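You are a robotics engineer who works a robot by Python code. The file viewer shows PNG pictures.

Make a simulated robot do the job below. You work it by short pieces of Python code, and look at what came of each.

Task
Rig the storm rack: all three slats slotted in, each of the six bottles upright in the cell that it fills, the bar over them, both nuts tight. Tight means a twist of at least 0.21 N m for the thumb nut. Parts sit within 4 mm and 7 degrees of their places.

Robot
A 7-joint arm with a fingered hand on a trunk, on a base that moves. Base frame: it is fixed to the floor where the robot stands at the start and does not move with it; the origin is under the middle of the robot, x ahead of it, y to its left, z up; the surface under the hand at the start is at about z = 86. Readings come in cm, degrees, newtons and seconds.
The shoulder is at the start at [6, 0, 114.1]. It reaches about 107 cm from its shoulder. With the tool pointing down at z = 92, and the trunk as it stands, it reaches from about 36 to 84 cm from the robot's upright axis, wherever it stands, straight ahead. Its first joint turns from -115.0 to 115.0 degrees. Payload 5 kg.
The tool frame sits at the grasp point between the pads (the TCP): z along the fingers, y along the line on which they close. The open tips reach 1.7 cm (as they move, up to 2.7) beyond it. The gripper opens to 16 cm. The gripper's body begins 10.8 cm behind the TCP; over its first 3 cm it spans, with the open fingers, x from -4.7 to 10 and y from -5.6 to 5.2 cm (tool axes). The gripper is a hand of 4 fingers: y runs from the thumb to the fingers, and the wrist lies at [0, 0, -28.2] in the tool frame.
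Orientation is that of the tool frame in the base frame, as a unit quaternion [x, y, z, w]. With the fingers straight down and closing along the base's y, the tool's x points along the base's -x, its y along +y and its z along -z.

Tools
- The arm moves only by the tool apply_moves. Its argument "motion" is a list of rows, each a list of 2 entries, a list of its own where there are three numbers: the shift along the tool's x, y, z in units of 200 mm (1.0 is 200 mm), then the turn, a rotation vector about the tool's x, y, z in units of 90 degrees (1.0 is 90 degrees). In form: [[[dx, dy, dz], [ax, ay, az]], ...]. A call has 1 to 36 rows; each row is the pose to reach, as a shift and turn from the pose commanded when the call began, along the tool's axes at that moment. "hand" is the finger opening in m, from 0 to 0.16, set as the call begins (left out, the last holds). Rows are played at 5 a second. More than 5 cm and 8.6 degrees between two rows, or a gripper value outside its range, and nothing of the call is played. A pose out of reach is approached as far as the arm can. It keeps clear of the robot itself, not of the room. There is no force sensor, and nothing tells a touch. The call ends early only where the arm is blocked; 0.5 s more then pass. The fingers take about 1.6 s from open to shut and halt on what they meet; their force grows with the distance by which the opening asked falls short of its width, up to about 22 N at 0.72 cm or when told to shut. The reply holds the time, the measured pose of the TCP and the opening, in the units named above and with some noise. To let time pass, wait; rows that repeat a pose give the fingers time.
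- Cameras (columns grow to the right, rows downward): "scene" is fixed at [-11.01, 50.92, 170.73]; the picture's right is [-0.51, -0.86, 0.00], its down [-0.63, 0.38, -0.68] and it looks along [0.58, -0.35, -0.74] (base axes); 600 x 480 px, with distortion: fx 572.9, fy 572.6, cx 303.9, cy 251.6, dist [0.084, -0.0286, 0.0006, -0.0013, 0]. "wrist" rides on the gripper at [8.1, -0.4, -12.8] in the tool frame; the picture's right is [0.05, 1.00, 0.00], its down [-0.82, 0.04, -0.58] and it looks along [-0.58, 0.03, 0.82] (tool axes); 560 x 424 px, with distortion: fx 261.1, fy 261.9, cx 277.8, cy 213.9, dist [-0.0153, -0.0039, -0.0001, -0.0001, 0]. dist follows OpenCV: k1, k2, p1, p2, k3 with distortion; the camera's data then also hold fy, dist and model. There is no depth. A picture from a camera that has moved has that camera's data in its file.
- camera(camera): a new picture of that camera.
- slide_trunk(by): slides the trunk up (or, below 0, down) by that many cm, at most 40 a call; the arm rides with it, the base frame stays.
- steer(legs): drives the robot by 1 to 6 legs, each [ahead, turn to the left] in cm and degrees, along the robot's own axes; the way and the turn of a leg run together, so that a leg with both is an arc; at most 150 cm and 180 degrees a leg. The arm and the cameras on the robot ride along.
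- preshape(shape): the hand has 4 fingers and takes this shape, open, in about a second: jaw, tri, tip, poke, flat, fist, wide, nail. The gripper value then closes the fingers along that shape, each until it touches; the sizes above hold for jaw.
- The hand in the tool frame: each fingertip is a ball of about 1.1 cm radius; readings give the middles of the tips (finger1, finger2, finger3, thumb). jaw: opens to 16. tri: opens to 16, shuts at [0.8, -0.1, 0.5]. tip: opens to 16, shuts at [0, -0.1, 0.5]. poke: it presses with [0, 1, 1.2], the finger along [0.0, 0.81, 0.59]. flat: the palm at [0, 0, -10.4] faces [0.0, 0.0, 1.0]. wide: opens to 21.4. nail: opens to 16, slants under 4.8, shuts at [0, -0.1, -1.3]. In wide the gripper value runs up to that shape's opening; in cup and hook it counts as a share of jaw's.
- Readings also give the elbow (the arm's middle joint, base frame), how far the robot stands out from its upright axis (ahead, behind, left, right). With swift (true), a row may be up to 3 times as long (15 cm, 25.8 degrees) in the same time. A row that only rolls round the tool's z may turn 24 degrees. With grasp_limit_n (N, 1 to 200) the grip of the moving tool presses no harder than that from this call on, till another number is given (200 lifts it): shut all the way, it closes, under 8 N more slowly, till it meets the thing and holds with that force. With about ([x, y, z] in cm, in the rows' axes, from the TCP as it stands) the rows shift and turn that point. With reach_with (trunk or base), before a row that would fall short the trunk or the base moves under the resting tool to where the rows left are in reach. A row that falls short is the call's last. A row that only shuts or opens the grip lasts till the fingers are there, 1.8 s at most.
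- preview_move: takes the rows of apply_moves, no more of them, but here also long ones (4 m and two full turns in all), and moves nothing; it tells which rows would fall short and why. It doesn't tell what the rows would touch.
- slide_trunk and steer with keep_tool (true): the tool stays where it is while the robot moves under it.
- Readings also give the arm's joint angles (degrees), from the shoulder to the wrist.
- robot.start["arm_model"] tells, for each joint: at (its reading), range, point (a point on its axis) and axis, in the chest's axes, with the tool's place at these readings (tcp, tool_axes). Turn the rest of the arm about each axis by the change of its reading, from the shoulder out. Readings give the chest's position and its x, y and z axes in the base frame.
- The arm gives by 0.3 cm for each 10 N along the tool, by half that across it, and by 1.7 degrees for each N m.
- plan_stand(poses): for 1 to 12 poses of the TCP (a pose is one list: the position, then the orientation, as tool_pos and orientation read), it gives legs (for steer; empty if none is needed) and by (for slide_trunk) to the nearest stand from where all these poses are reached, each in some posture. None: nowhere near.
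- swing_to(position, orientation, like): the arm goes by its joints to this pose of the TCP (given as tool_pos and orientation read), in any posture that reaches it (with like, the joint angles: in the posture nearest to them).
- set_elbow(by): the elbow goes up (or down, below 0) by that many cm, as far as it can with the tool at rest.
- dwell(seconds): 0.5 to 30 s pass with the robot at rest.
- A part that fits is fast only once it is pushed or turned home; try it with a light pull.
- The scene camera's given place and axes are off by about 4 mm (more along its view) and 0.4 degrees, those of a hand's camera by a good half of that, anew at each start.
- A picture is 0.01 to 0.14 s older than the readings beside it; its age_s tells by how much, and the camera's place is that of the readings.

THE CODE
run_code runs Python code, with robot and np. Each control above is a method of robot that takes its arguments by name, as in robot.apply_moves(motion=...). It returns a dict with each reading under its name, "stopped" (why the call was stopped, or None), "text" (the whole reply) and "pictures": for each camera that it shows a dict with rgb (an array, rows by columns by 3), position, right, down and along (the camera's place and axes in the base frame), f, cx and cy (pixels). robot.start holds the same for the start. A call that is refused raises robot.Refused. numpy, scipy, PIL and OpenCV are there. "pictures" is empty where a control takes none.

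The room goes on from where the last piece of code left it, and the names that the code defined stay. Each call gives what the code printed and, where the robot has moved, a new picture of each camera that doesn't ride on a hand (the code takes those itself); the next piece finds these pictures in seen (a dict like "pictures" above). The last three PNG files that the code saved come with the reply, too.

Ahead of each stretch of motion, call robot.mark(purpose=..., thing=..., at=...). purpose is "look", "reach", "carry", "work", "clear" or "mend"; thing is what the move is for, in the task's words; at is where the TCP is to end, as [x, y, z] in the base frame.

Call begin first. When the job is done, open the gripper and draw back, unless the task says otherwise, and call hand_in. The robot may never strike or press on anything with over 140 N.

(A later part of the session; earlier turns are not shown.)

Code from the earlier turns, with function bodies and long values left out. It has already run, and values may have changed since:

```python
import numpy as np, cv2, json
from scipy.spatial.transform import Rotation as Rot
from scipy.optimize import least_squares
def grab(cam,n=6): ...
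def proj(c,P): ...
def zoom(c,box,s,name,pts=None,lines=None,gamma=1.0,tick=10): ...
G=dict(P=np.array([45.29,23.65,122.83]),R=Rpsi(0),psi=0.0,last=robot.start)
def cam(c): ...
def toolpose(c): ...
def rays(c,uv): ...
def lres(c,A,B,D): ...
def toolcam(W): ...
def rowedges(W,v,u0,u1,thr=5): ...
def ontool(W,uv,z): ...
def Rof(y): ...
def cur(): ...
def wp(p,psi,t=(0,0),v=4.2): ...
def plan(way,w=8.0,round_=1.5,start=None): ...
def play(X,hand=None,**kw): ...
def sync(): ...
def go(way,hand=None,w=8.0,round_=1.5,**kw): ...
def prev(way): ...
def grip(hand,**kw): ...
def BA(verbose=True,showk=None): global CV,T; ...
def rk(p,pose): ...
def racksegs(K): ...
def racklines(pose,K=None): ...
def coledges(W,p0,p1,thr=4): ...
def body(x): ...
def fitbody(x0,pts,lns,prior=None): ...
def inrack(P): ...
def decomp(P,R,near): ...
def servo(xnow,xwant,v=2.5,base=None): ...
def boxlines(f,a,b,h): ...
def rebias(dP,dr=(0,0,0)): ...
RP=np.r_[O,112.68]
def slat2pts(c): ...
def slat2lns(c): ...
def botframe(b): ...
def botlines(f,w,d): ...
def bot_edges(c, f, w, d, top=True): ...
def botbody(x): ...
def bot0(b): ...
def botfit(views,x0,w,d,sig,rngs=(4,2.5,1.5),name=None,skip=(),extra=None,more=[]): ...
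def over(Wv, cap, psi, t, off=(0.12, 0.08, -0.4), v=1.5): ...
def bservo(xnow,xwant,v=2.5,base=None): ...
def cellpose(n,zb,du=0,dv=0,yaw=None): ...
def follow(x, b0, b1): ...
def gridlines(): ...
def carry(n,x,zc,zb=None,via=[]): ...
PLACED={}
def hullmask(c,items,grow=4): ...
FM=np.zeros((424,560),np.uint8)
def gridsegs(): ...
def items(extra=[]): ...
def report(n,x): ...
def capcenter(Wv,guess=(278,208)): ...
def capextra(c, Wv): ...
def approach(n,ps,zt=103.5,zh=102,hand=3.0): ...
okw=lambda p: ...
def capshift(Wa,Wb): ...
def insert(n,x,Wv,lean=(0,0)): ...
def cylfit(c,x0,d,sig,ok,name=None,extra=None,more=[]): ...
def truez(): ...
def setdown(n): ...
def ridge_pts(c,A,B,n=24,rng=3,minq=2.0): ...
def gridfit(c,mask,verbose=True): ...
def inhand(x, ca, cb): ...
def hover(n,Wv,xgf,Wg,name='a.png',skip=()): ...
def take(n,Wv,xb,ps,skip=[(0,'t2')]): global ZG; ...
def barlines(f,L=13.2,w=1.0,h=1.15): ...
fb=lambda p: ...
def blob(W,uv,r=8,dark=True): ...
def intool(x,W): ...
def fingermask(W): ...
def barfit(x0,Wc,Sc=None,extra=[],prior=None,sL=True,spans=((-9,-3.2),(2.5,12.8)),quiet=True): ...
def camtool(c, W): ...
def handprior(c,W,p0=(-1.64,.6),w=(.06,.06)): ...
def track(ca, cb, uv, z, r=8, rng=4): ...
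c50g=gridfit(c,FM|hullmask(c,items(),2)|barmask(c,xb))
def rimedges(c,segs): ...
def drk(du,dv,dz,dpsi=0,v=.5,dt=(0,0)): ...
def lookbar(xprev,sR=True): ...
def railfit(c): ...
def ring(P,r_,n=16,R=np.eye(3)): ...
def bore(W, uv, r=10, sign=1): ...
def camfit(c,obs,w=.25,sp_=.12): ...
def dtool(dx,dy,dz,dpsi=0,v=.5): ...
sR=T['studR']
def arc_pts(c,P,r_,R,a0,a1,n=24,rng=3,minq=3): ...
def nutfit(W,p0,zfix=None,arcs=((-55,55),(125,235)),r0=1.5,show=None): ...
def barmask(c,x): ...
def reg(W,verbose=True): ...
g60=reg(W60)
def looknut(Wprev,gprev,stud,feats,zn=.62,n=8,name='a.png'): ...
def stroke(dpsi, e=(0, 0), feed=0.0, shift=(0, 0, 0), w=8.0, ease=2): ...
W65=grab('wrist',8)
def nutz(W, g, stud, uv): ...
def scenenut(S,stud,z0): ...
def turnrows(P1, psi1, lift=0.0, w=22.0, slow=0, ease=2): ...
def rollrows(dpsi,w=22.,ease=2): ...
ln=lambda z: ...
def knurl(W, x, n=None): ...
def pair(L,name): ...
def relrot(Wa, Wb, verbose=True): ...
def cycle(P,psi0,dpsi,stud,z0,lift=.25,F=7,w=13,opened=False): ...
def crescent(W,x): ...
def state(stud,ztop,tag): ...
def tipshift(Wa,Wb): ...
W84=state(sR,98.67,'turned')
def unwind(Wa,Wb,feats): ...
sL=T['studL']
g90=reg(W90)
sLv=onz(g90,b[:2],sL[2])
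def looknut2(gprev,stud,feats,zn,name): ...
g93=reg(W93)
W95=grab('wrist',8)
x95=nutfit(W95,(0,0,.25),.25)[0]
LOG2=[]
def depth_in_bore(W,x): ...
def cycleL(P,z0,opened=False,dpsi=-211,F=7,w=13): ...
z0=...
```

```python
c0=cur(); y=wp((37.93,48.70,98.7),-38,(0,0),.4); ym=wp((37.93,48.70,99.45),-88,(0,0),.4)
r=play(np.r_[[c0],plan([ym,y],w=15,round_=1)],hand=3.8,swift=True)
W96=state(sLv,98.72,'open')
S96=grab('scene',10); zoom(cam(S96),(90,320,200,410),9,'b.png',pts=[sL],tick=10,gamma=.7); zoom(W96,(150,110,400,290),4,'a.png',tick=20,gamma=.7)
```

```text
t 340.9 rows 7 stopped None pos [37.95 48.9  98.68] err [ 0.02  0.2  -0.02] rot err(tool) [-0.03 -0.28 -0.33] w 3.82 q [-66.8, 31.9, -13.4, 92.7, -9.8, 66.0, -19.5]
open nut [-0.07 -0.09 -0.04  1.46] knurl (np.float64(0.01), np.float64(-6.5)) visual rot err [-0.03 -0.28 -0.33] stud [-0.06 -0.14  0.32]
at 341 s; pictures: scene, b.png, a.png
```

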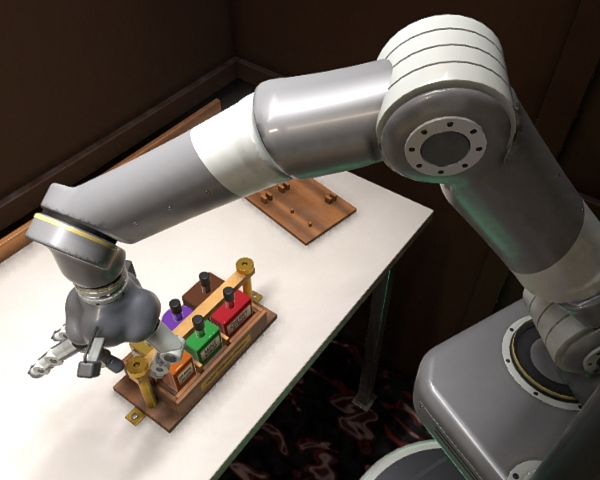

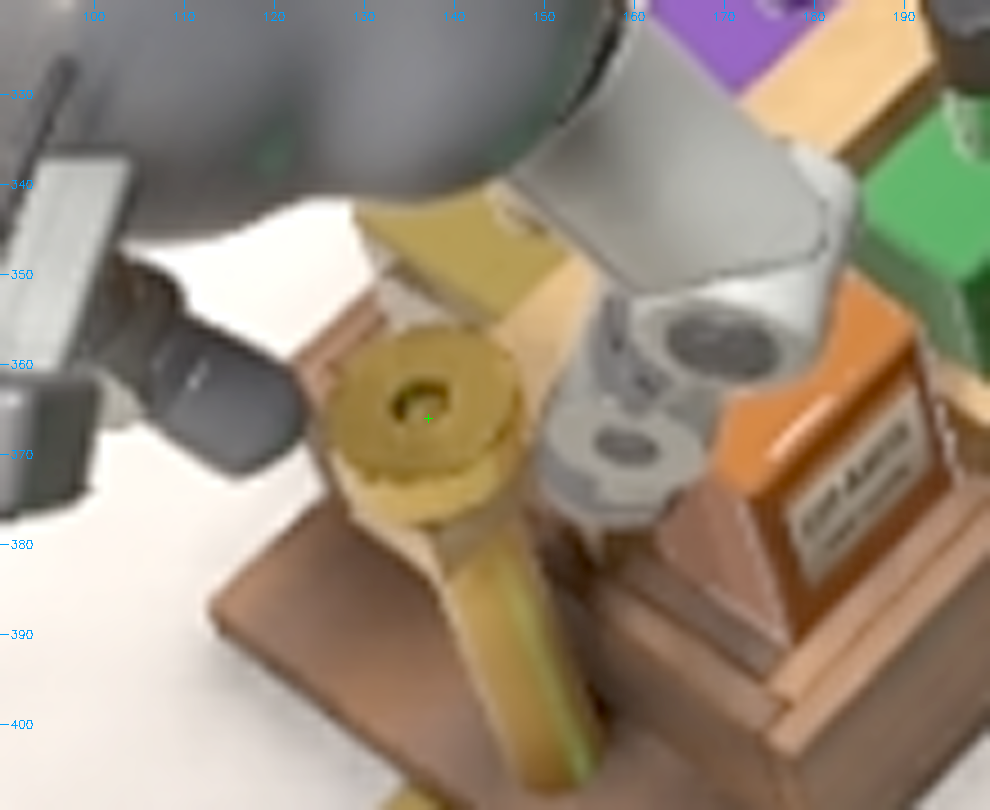

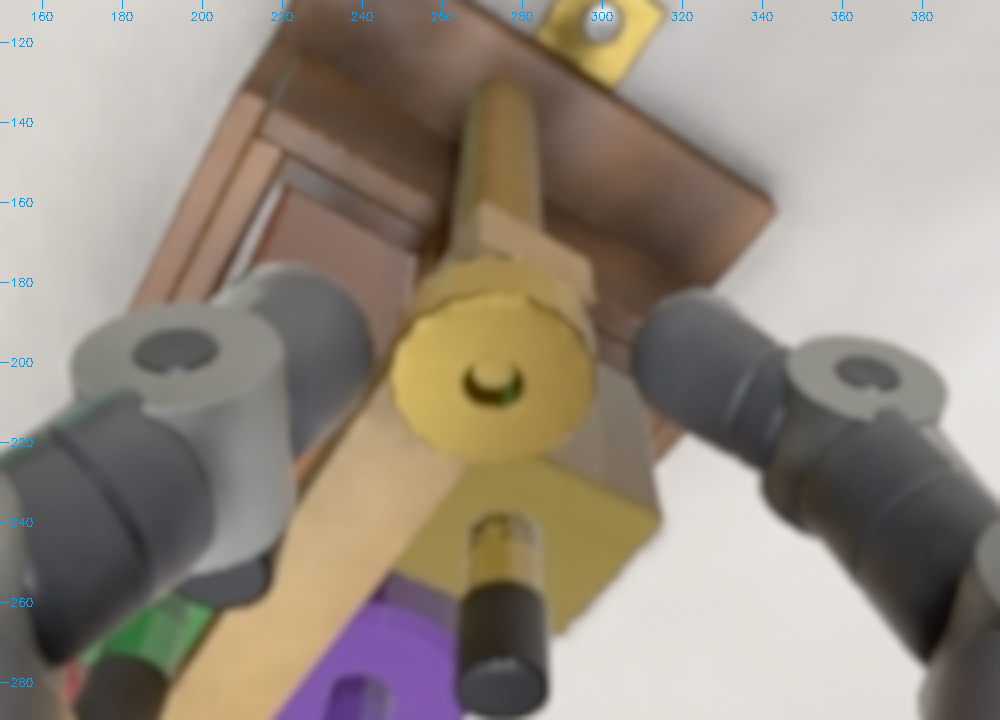

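```python
def lag():
    P,R=sync(); return np.degrees(Rot.from_matrix(G['R'].T@R).as_rotvec())[2]
r=grip(0,grasp_limit_n=200); print(r['fingertips'][1::2])
W97=state(sLv,98.72,'gripped'); WT=[W97]
for d in(-18,-15,-15,-14):
    r=play(rollrows(d,8)); WT.append(state(sLv,98.72,'turned %d'%cur()[3]))
    Pt,Rt=toolpose(WT[-1]); l=np.degrees(Rot.from_matrix(G['R'].T@Rt).as_rotvec())[2]
    if l<-.62 or np.hypot(*(Pt-G['P'])[:2])>.45: break
pair((WT[0],0,WT[-1]),'a.png')
```

```text
t 342.4 rows 1 stopped None pos [37.91 48.83 98.63] err [-0.02  0.13 -0.07] rot err(tool) [-0.03 -0.27 -0.15] w 2.46 q [-66.9, 31.9, -13.4, 92.9, -9.8, 65.9, -19.3]
[[-0.05, 2.09, 0.61], [0.02, -2.54, 0.39]]
gripped nut [-0.08 -0.06 -0.09  1.46] knurl (np.float64(0.015), np.float64(-6.1)) visual rot err [-0.04 -0.27 -0.15] stud [-0.06 -0.08  0.27]
t 343.5 rows 4 stopped None pos [37.93 48.72 98.72] err [0.   0.02 0.02] rot err(tool) [-0.16 -0.18 -0.29] w 2.46 q [-70.5, 32.4, -18.3, 92.9, -6.8, 66.4, -3.8]
turned -56 nut [-0.14 -0.12 -0.    1.45] knurl (np.float64(0.011), np.float64(-8.5)) visual rot err [-0.17 -0.16 -0.3 ] stud [-0.05 -0.08  0.31]
t 344.6 rows 4 stopped None pos [37.99 48.71 98.61] err [ 0.06  0.01 -0.09] rot err(tool) [-0.01  0.11 -0.6 ] w 2.46 q [-72.5, 32.7, -21.3, 93.1, -4.5, 66.4, 9.1]
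turned -71 nut [-0.07 -0.07 -0.11  1.46] knurl (np.float64(0.012), np.float64(-8.6)) visual rot err [-0.02  0.13 -0.61] stud [-0.04 -0.11  0.23]
t 345.6 rows 4 stopped None pos [37.92 48.78 98.65] err [-0.01  0.08 -0.05] rot err(tool) [-0.05 -0.2  -0.62] w 2.46 q [-74.9, 33.4, -24.5, 92.8, -2.9, 67.2, 22.5]
turned -86 nut [-0.11 -0.05 -0.07  1.46] knurl (np.float64(0.012), np.float64(7.8)) visual rot err [-0.06 -0.19 -0.63] stud [-0.05 -0.05  0.3 ]
at 346 s; pictures: scene, a.png
```

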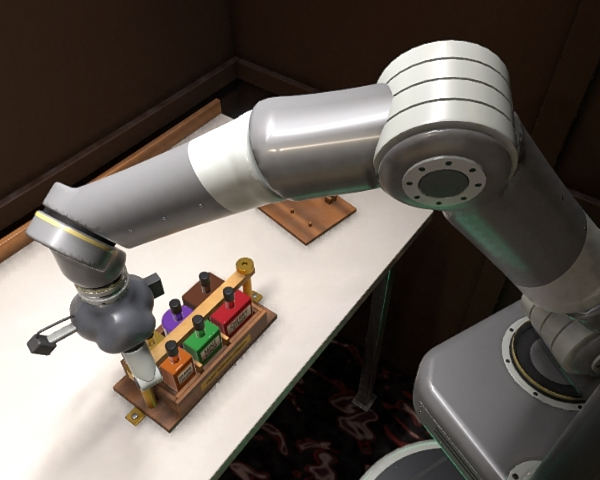

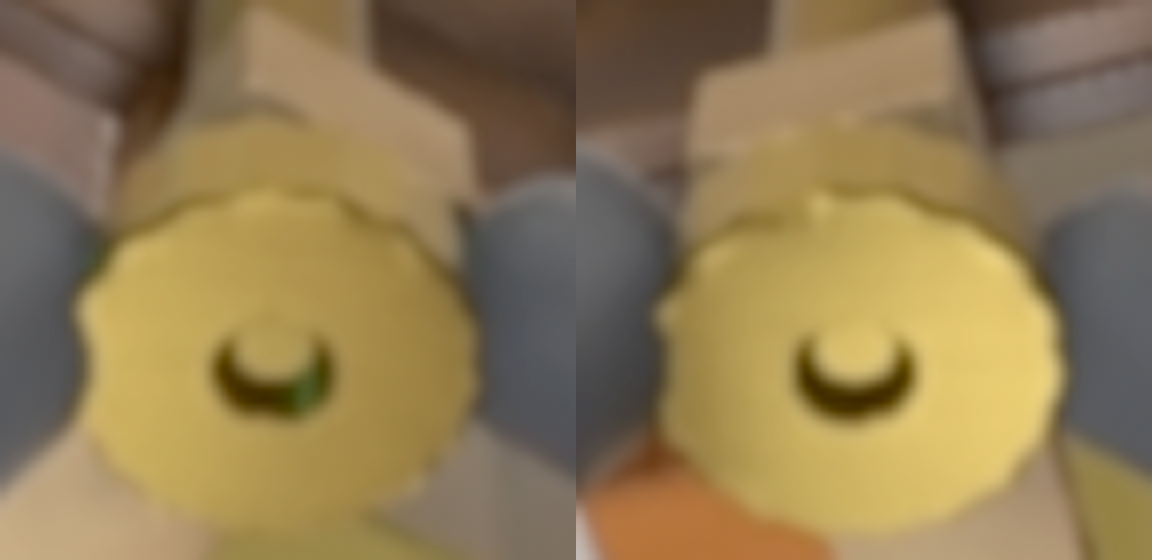

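```python
r=play(rollrows(-13,8)); W98=state(sLv,98.71,'turned')
robot.mark(purpose='clear',thing='second thumb nut',at=[37.93,48.7,103])
r=grip(3.8); W99=state(sLv,98.71,'open')
zoom(W98,(0,0,560,424),2,'a.png',tick=50,gamma=.8); zoom(W99,(0,0,560,424),2,'b.png',tick=50,gamma=.8)
```

```text
t 346.5 rows 3 stopped None pos [37.89 48.77 98.62] err [-0.04  0.07 -0.08] rot err(tool) [-0.27 -0.14 -0.7 ] w 2.46 q [-77.0, 33.7, -27.4, 93.1, -1.1, 67.3, 34.0]
turned nut [-0.07 -0.03 -0.09  1.49] knurl (np.float64(0.011), np.float64(5.2)) visual rot err [-0.29 -0.13 -0.71] stud [-0.07 -0.06  0.28]
t 348.0 rows 1 stopped None pos [37.86 48.69 98.53] err [-0.07 -0.01 -0.17] rot err(tool) [-0.26 -0.25 -0.19] w 3.83 q [-77.1, 33.8, -27.5, 93.1, -1.0, 67.4, 34.4]
open nut [ 0.04  0.   -0.18  1.49] knurl (np.float64(0.012), np.float64(4.9)) visual rot err [-0.28 -0.24 -0.19] stud [ 0.03 -0.03  0.19]
at 348 s; pictures: scene, a.png, b.png
```

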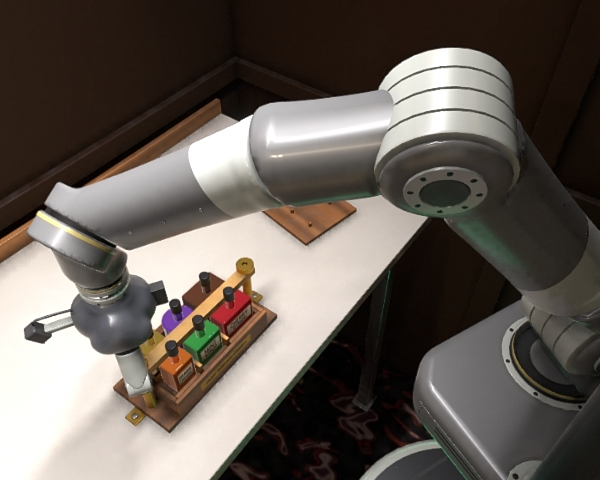

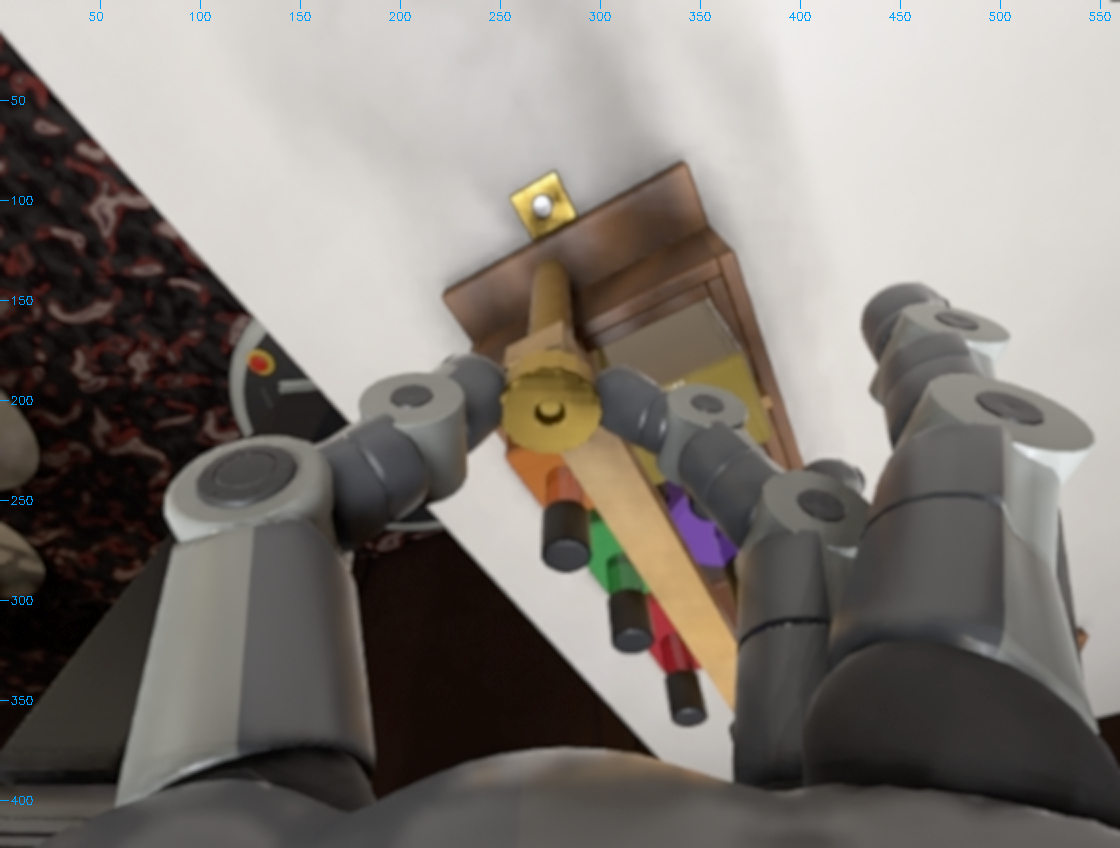

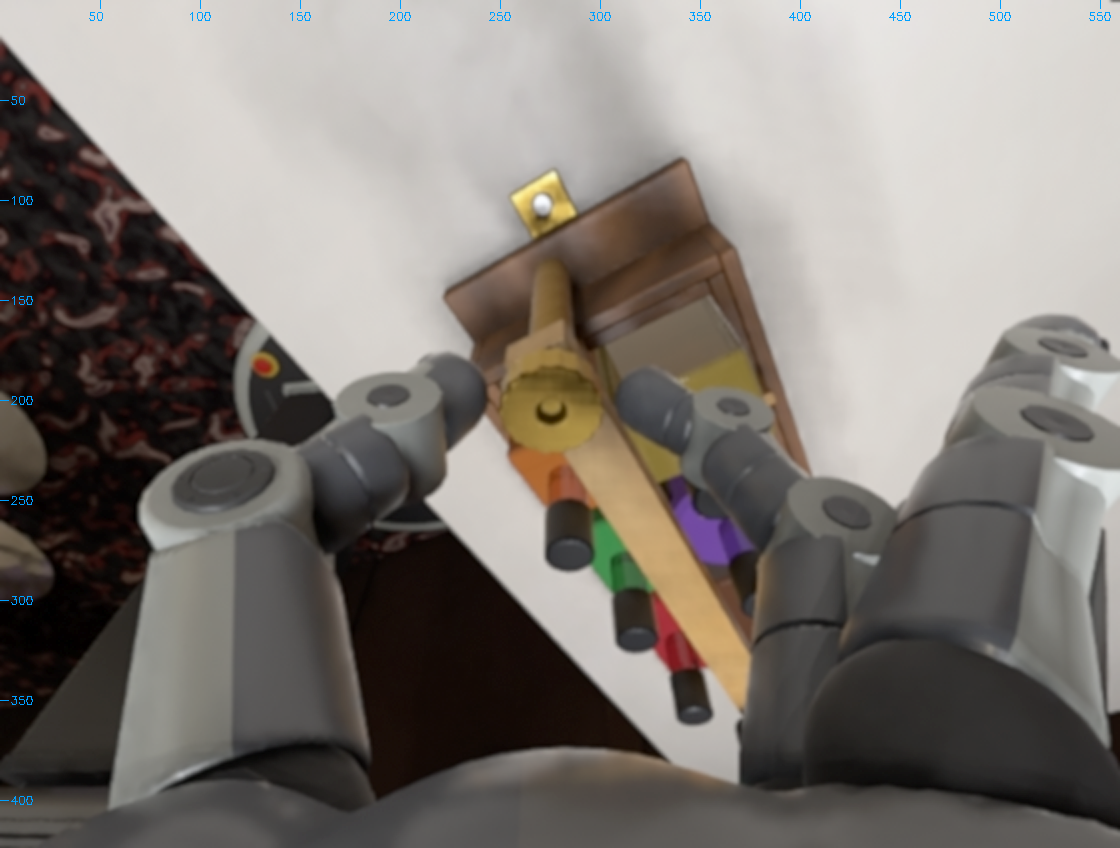

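```python
unwind(W98,W99,(((271,103),86.4,12),((340,84),87.05,6),((225,148),87.05,6),((364,126),91.04,5),((283,277),99.5,10),((315,318),99.5,9),((344,356),99.5,8),((275,205),98.6,9),((130,181),32,8),((58,105),0,14),((42,155),0,14),((22,62),0,12)))
for W in(W98,W84):
    Pt,Rt=toolpose(W); x=nutfit(W,(0,0,-.08),-.08)[0]; print(depth_in_bore(W,x))
```

```text
12 res 0.15 turn(tool) [ 0.   -0.05  0.69] -> N m 0.41
(np.float64(0.39), [(np.float64(-4.7), 7), (np.float64(1.3), -31), (np.float64(6.0), 27)])
(np.float64(0.421), [(np.float64(1.0), -58), (np.float64(6.0), 60)])
at 348 s; pictures: none, as the robot has not moved
```

```python
c0=cur(); robot.mark(purpose='clear',thing='storm rack',at=[38.5,47.0,118.0])
r=go([wp(np.r_[c0[:2],103],-99,(0,0),2.6),wp((38.5,47,118),-99,(0,0),4.)],hand=5.5)
W100=grab('wrist',8); S100=grab('scene',12)
zoom(cam(S100),(100,235,300,440),5,'a.png',tick=20)
zoom(cam(W100),(0,0,560,424),2,'b.png',tick=50,gamma=.85)
```

```text
t 349.9 rows 7 stopped None pos [ 38.54  47.11 118.06] err [0.04 0.11 0.06] rot err(tool) [-0.3  -0.12 -0.31] w 5.54 q [-77.2, 23.5, -30.3, 78.8, -17.9, 96.8, 26.5]
at 350 s; pictures: scene, a.png, b.png
```

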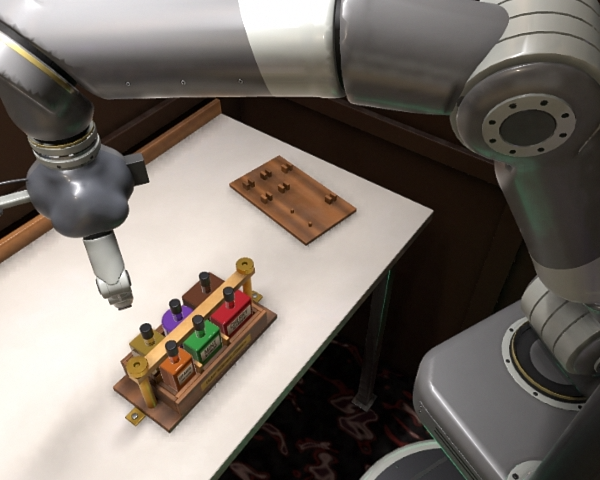

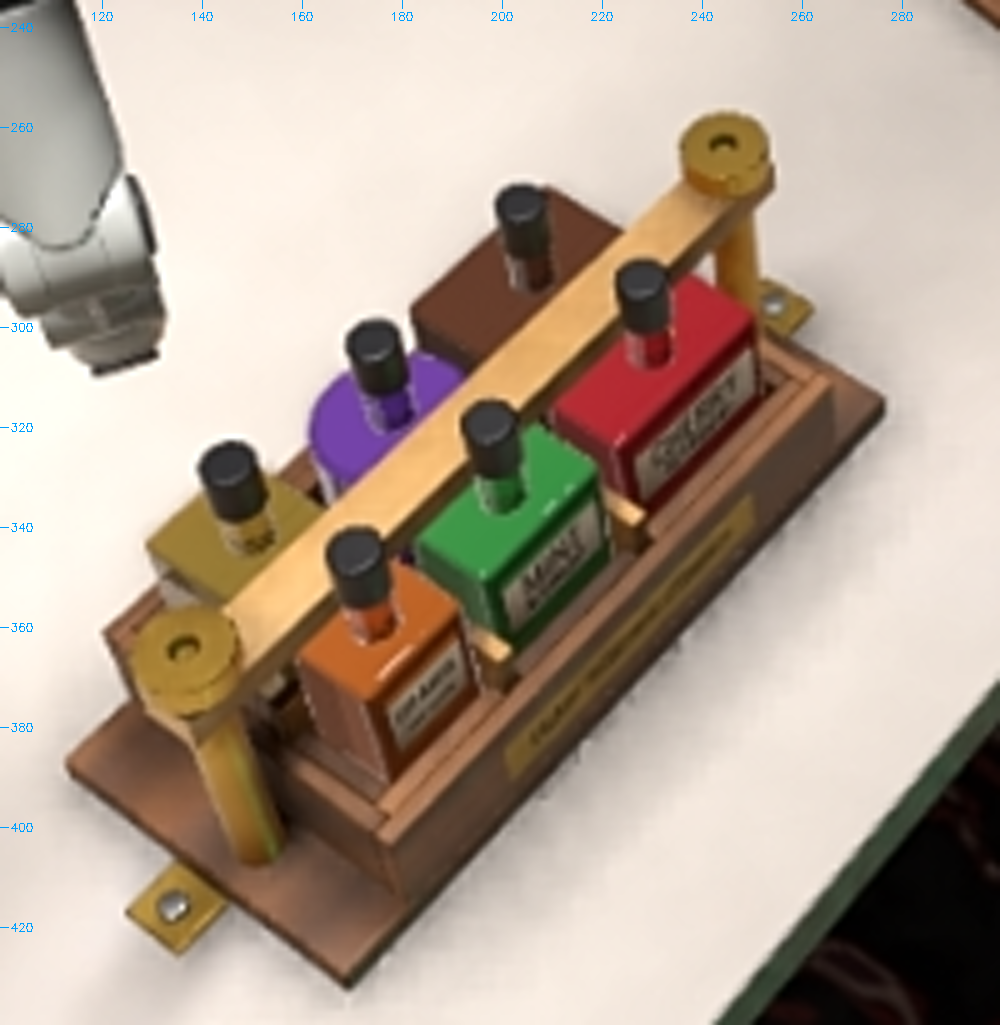

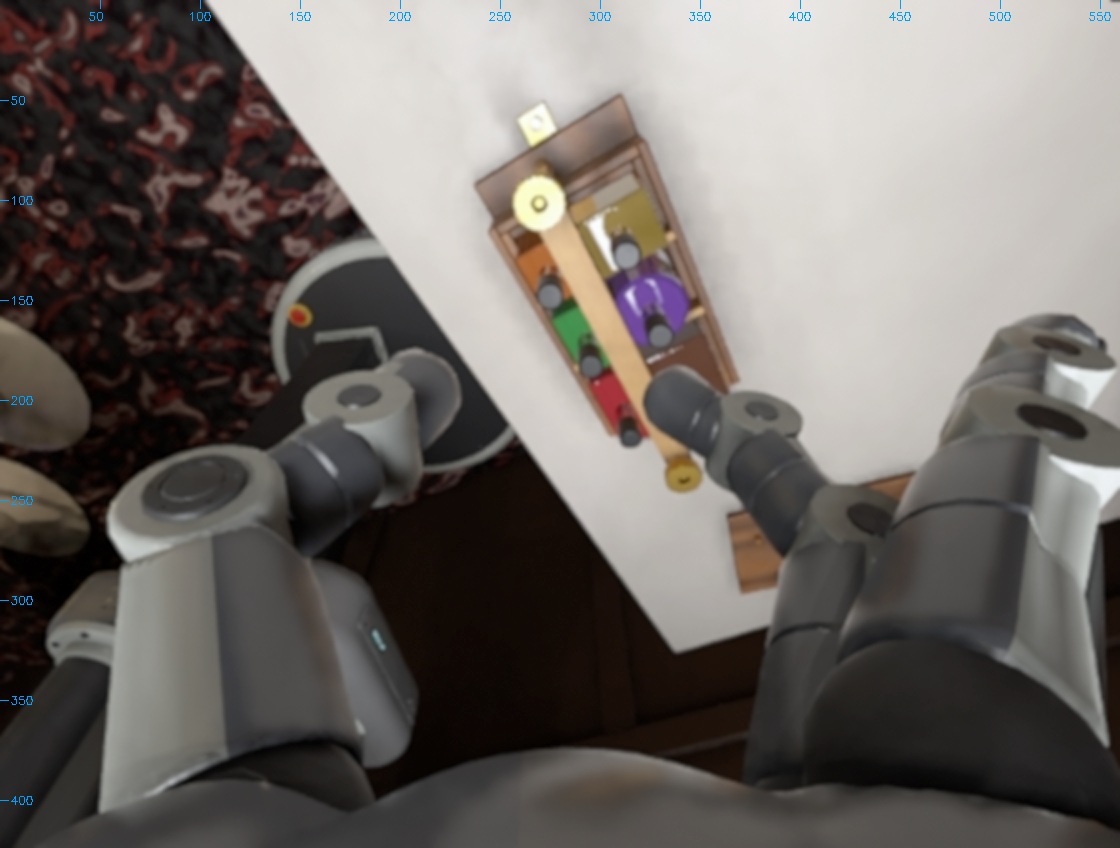

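```python
def capfit(c,p0):
    x=np.array(p0[:2],float); az=np.degrees(np.arctan2(*(np.array(p0[:2])-c['position'][:2])[::-1]))
    for rng in(4,2):
        uv=arc_pts(c,np.r_[x,99.44],.85,np.eye(3),az-100,az+100,30,rng,4)
        if len(uv)<15: return None
        D=rays(c,uv); Q=(c['position']+D*((99.44-c['position'][2])/D[:,2])[:,None])[:,:2]
        s_=least_squares(lambda x:(np.hypot(*(Q-x).T)-.85)/.03,x,loss='cauchy'); x=s_.x
    return x,np.median(abs(s_.fun))*.03
views={'S100':cam(S100),'W100':reg(W100,False),'W93':g93,'W90':g90,'W65':reg(W65,False),'W60':g60,'W50':c50g}
for k,p in PLACED.items():
    out=[]
    for nm,c in views.items():
        if (p[:3]-c['position'])@c['along']<4: continue
        uv=proj(c,p[:3])[0]
        if not(20<uv[0]<540 and 20<uv[1]<400) or (nm[0]=='W' and FM[int(uv[1]),int(uv[0])]): continue
        q=capfit(c,p)
        if q is not None and q[1]<.04: out.append((nm,(inrack(np.r_[q[0],99.44])-inrack(p[:3]))[:2].round(2).tolist()))
    print(k,out)
print('nut tops',scenenut(S100,sR,98.67),scenenut(S100,sL,98.7))
s=cam(S100); zoom(s,(215,140,370,260),6,'a.png',lines=ln(86.9),tick=20)
zoom(s,(105,250,290,440),5,'b.png',lines=racklines(RP)+sum([ring(p[:3],.85) for p in PLACED.values()],[]),tick=20)
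```

```text
coffee [('S100', [0.05, -0.08]), ('W65', [0.07, -0.15]), ('W60', [0.09, -0.06]), ('W50', [0.08, -0.04])]
vanilla [('S100', [-0.11, -0.14]), ('W90', [-0.0, -0.14])]
violet [('S100', [-0.23, 0.04]), ('W93', [-0.18, 0.05]), ('W60', [-0.16, 0.07])]
cherry [('S100', [0.13, -0.14]), ('W65', [0.17, -0.01]), ('W60', [0.15, -0.13]), ('W50', [0.15, -0.06])]
mint [('S100', [-0.06, -0.22]), ('W93', [-0.01, -0.2])]
orange [('S100', [-0.15, -0.19]), ('W100', [0.02, -0.0]), ('W93', [-0.05, -0.17]), ('W90', [-0.05, -0.14])]
nut tops 98.689 98.783
at 350 s; pictures: a.png, b.png
```

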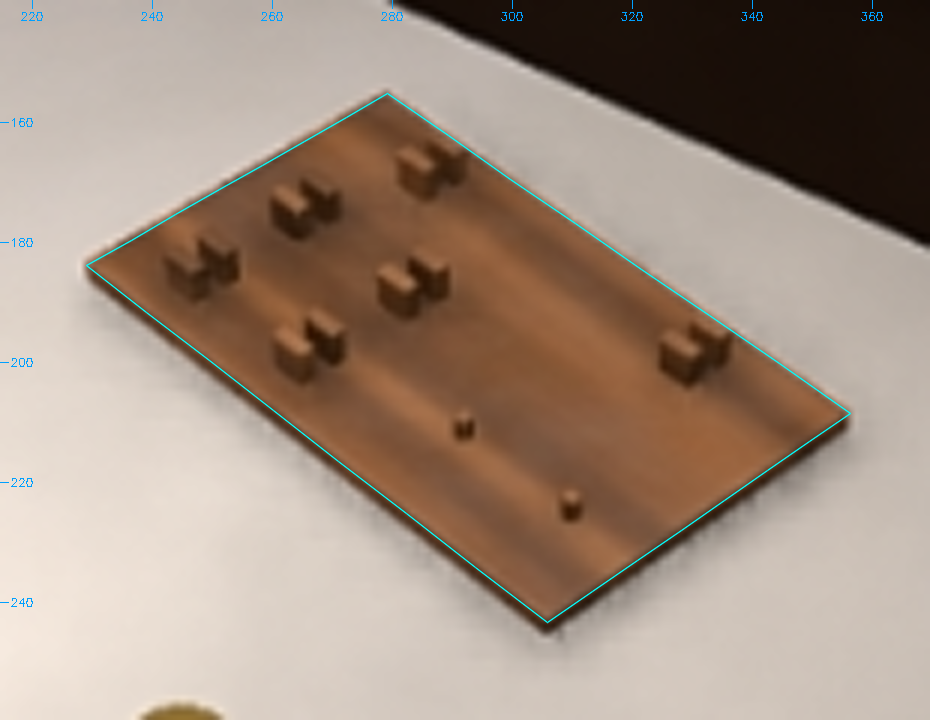

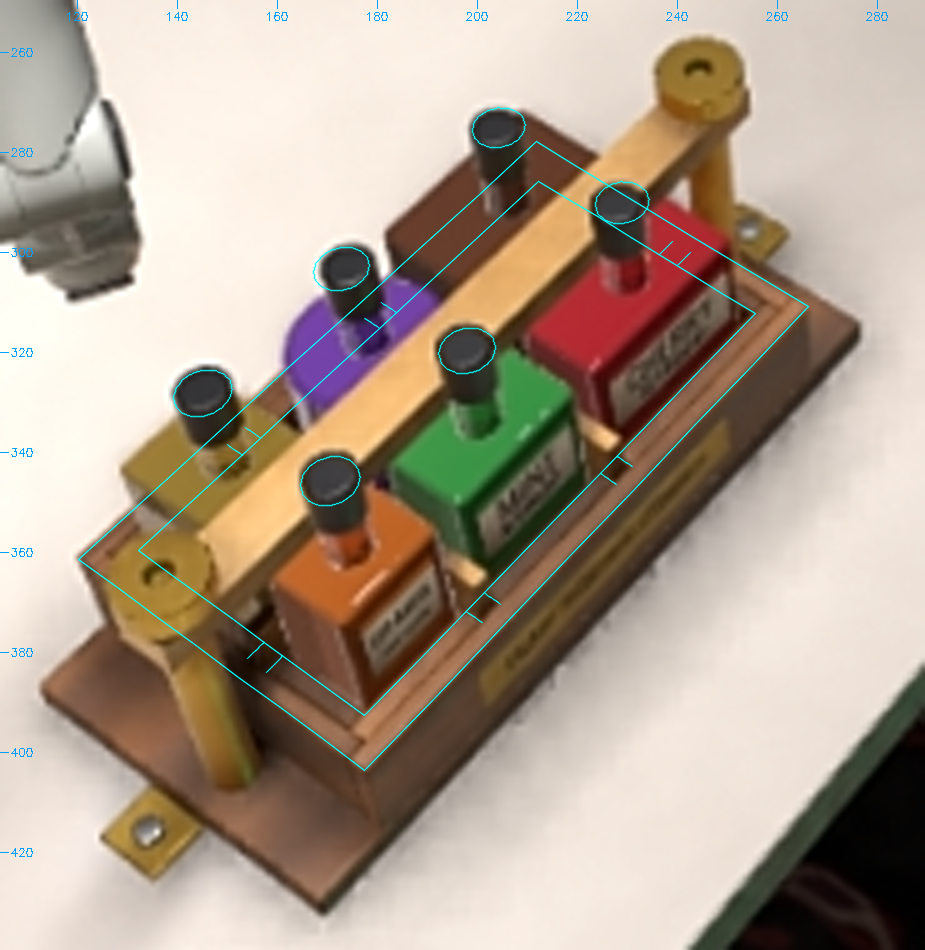

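Request:
hand_in()

```text
Handed in.
```

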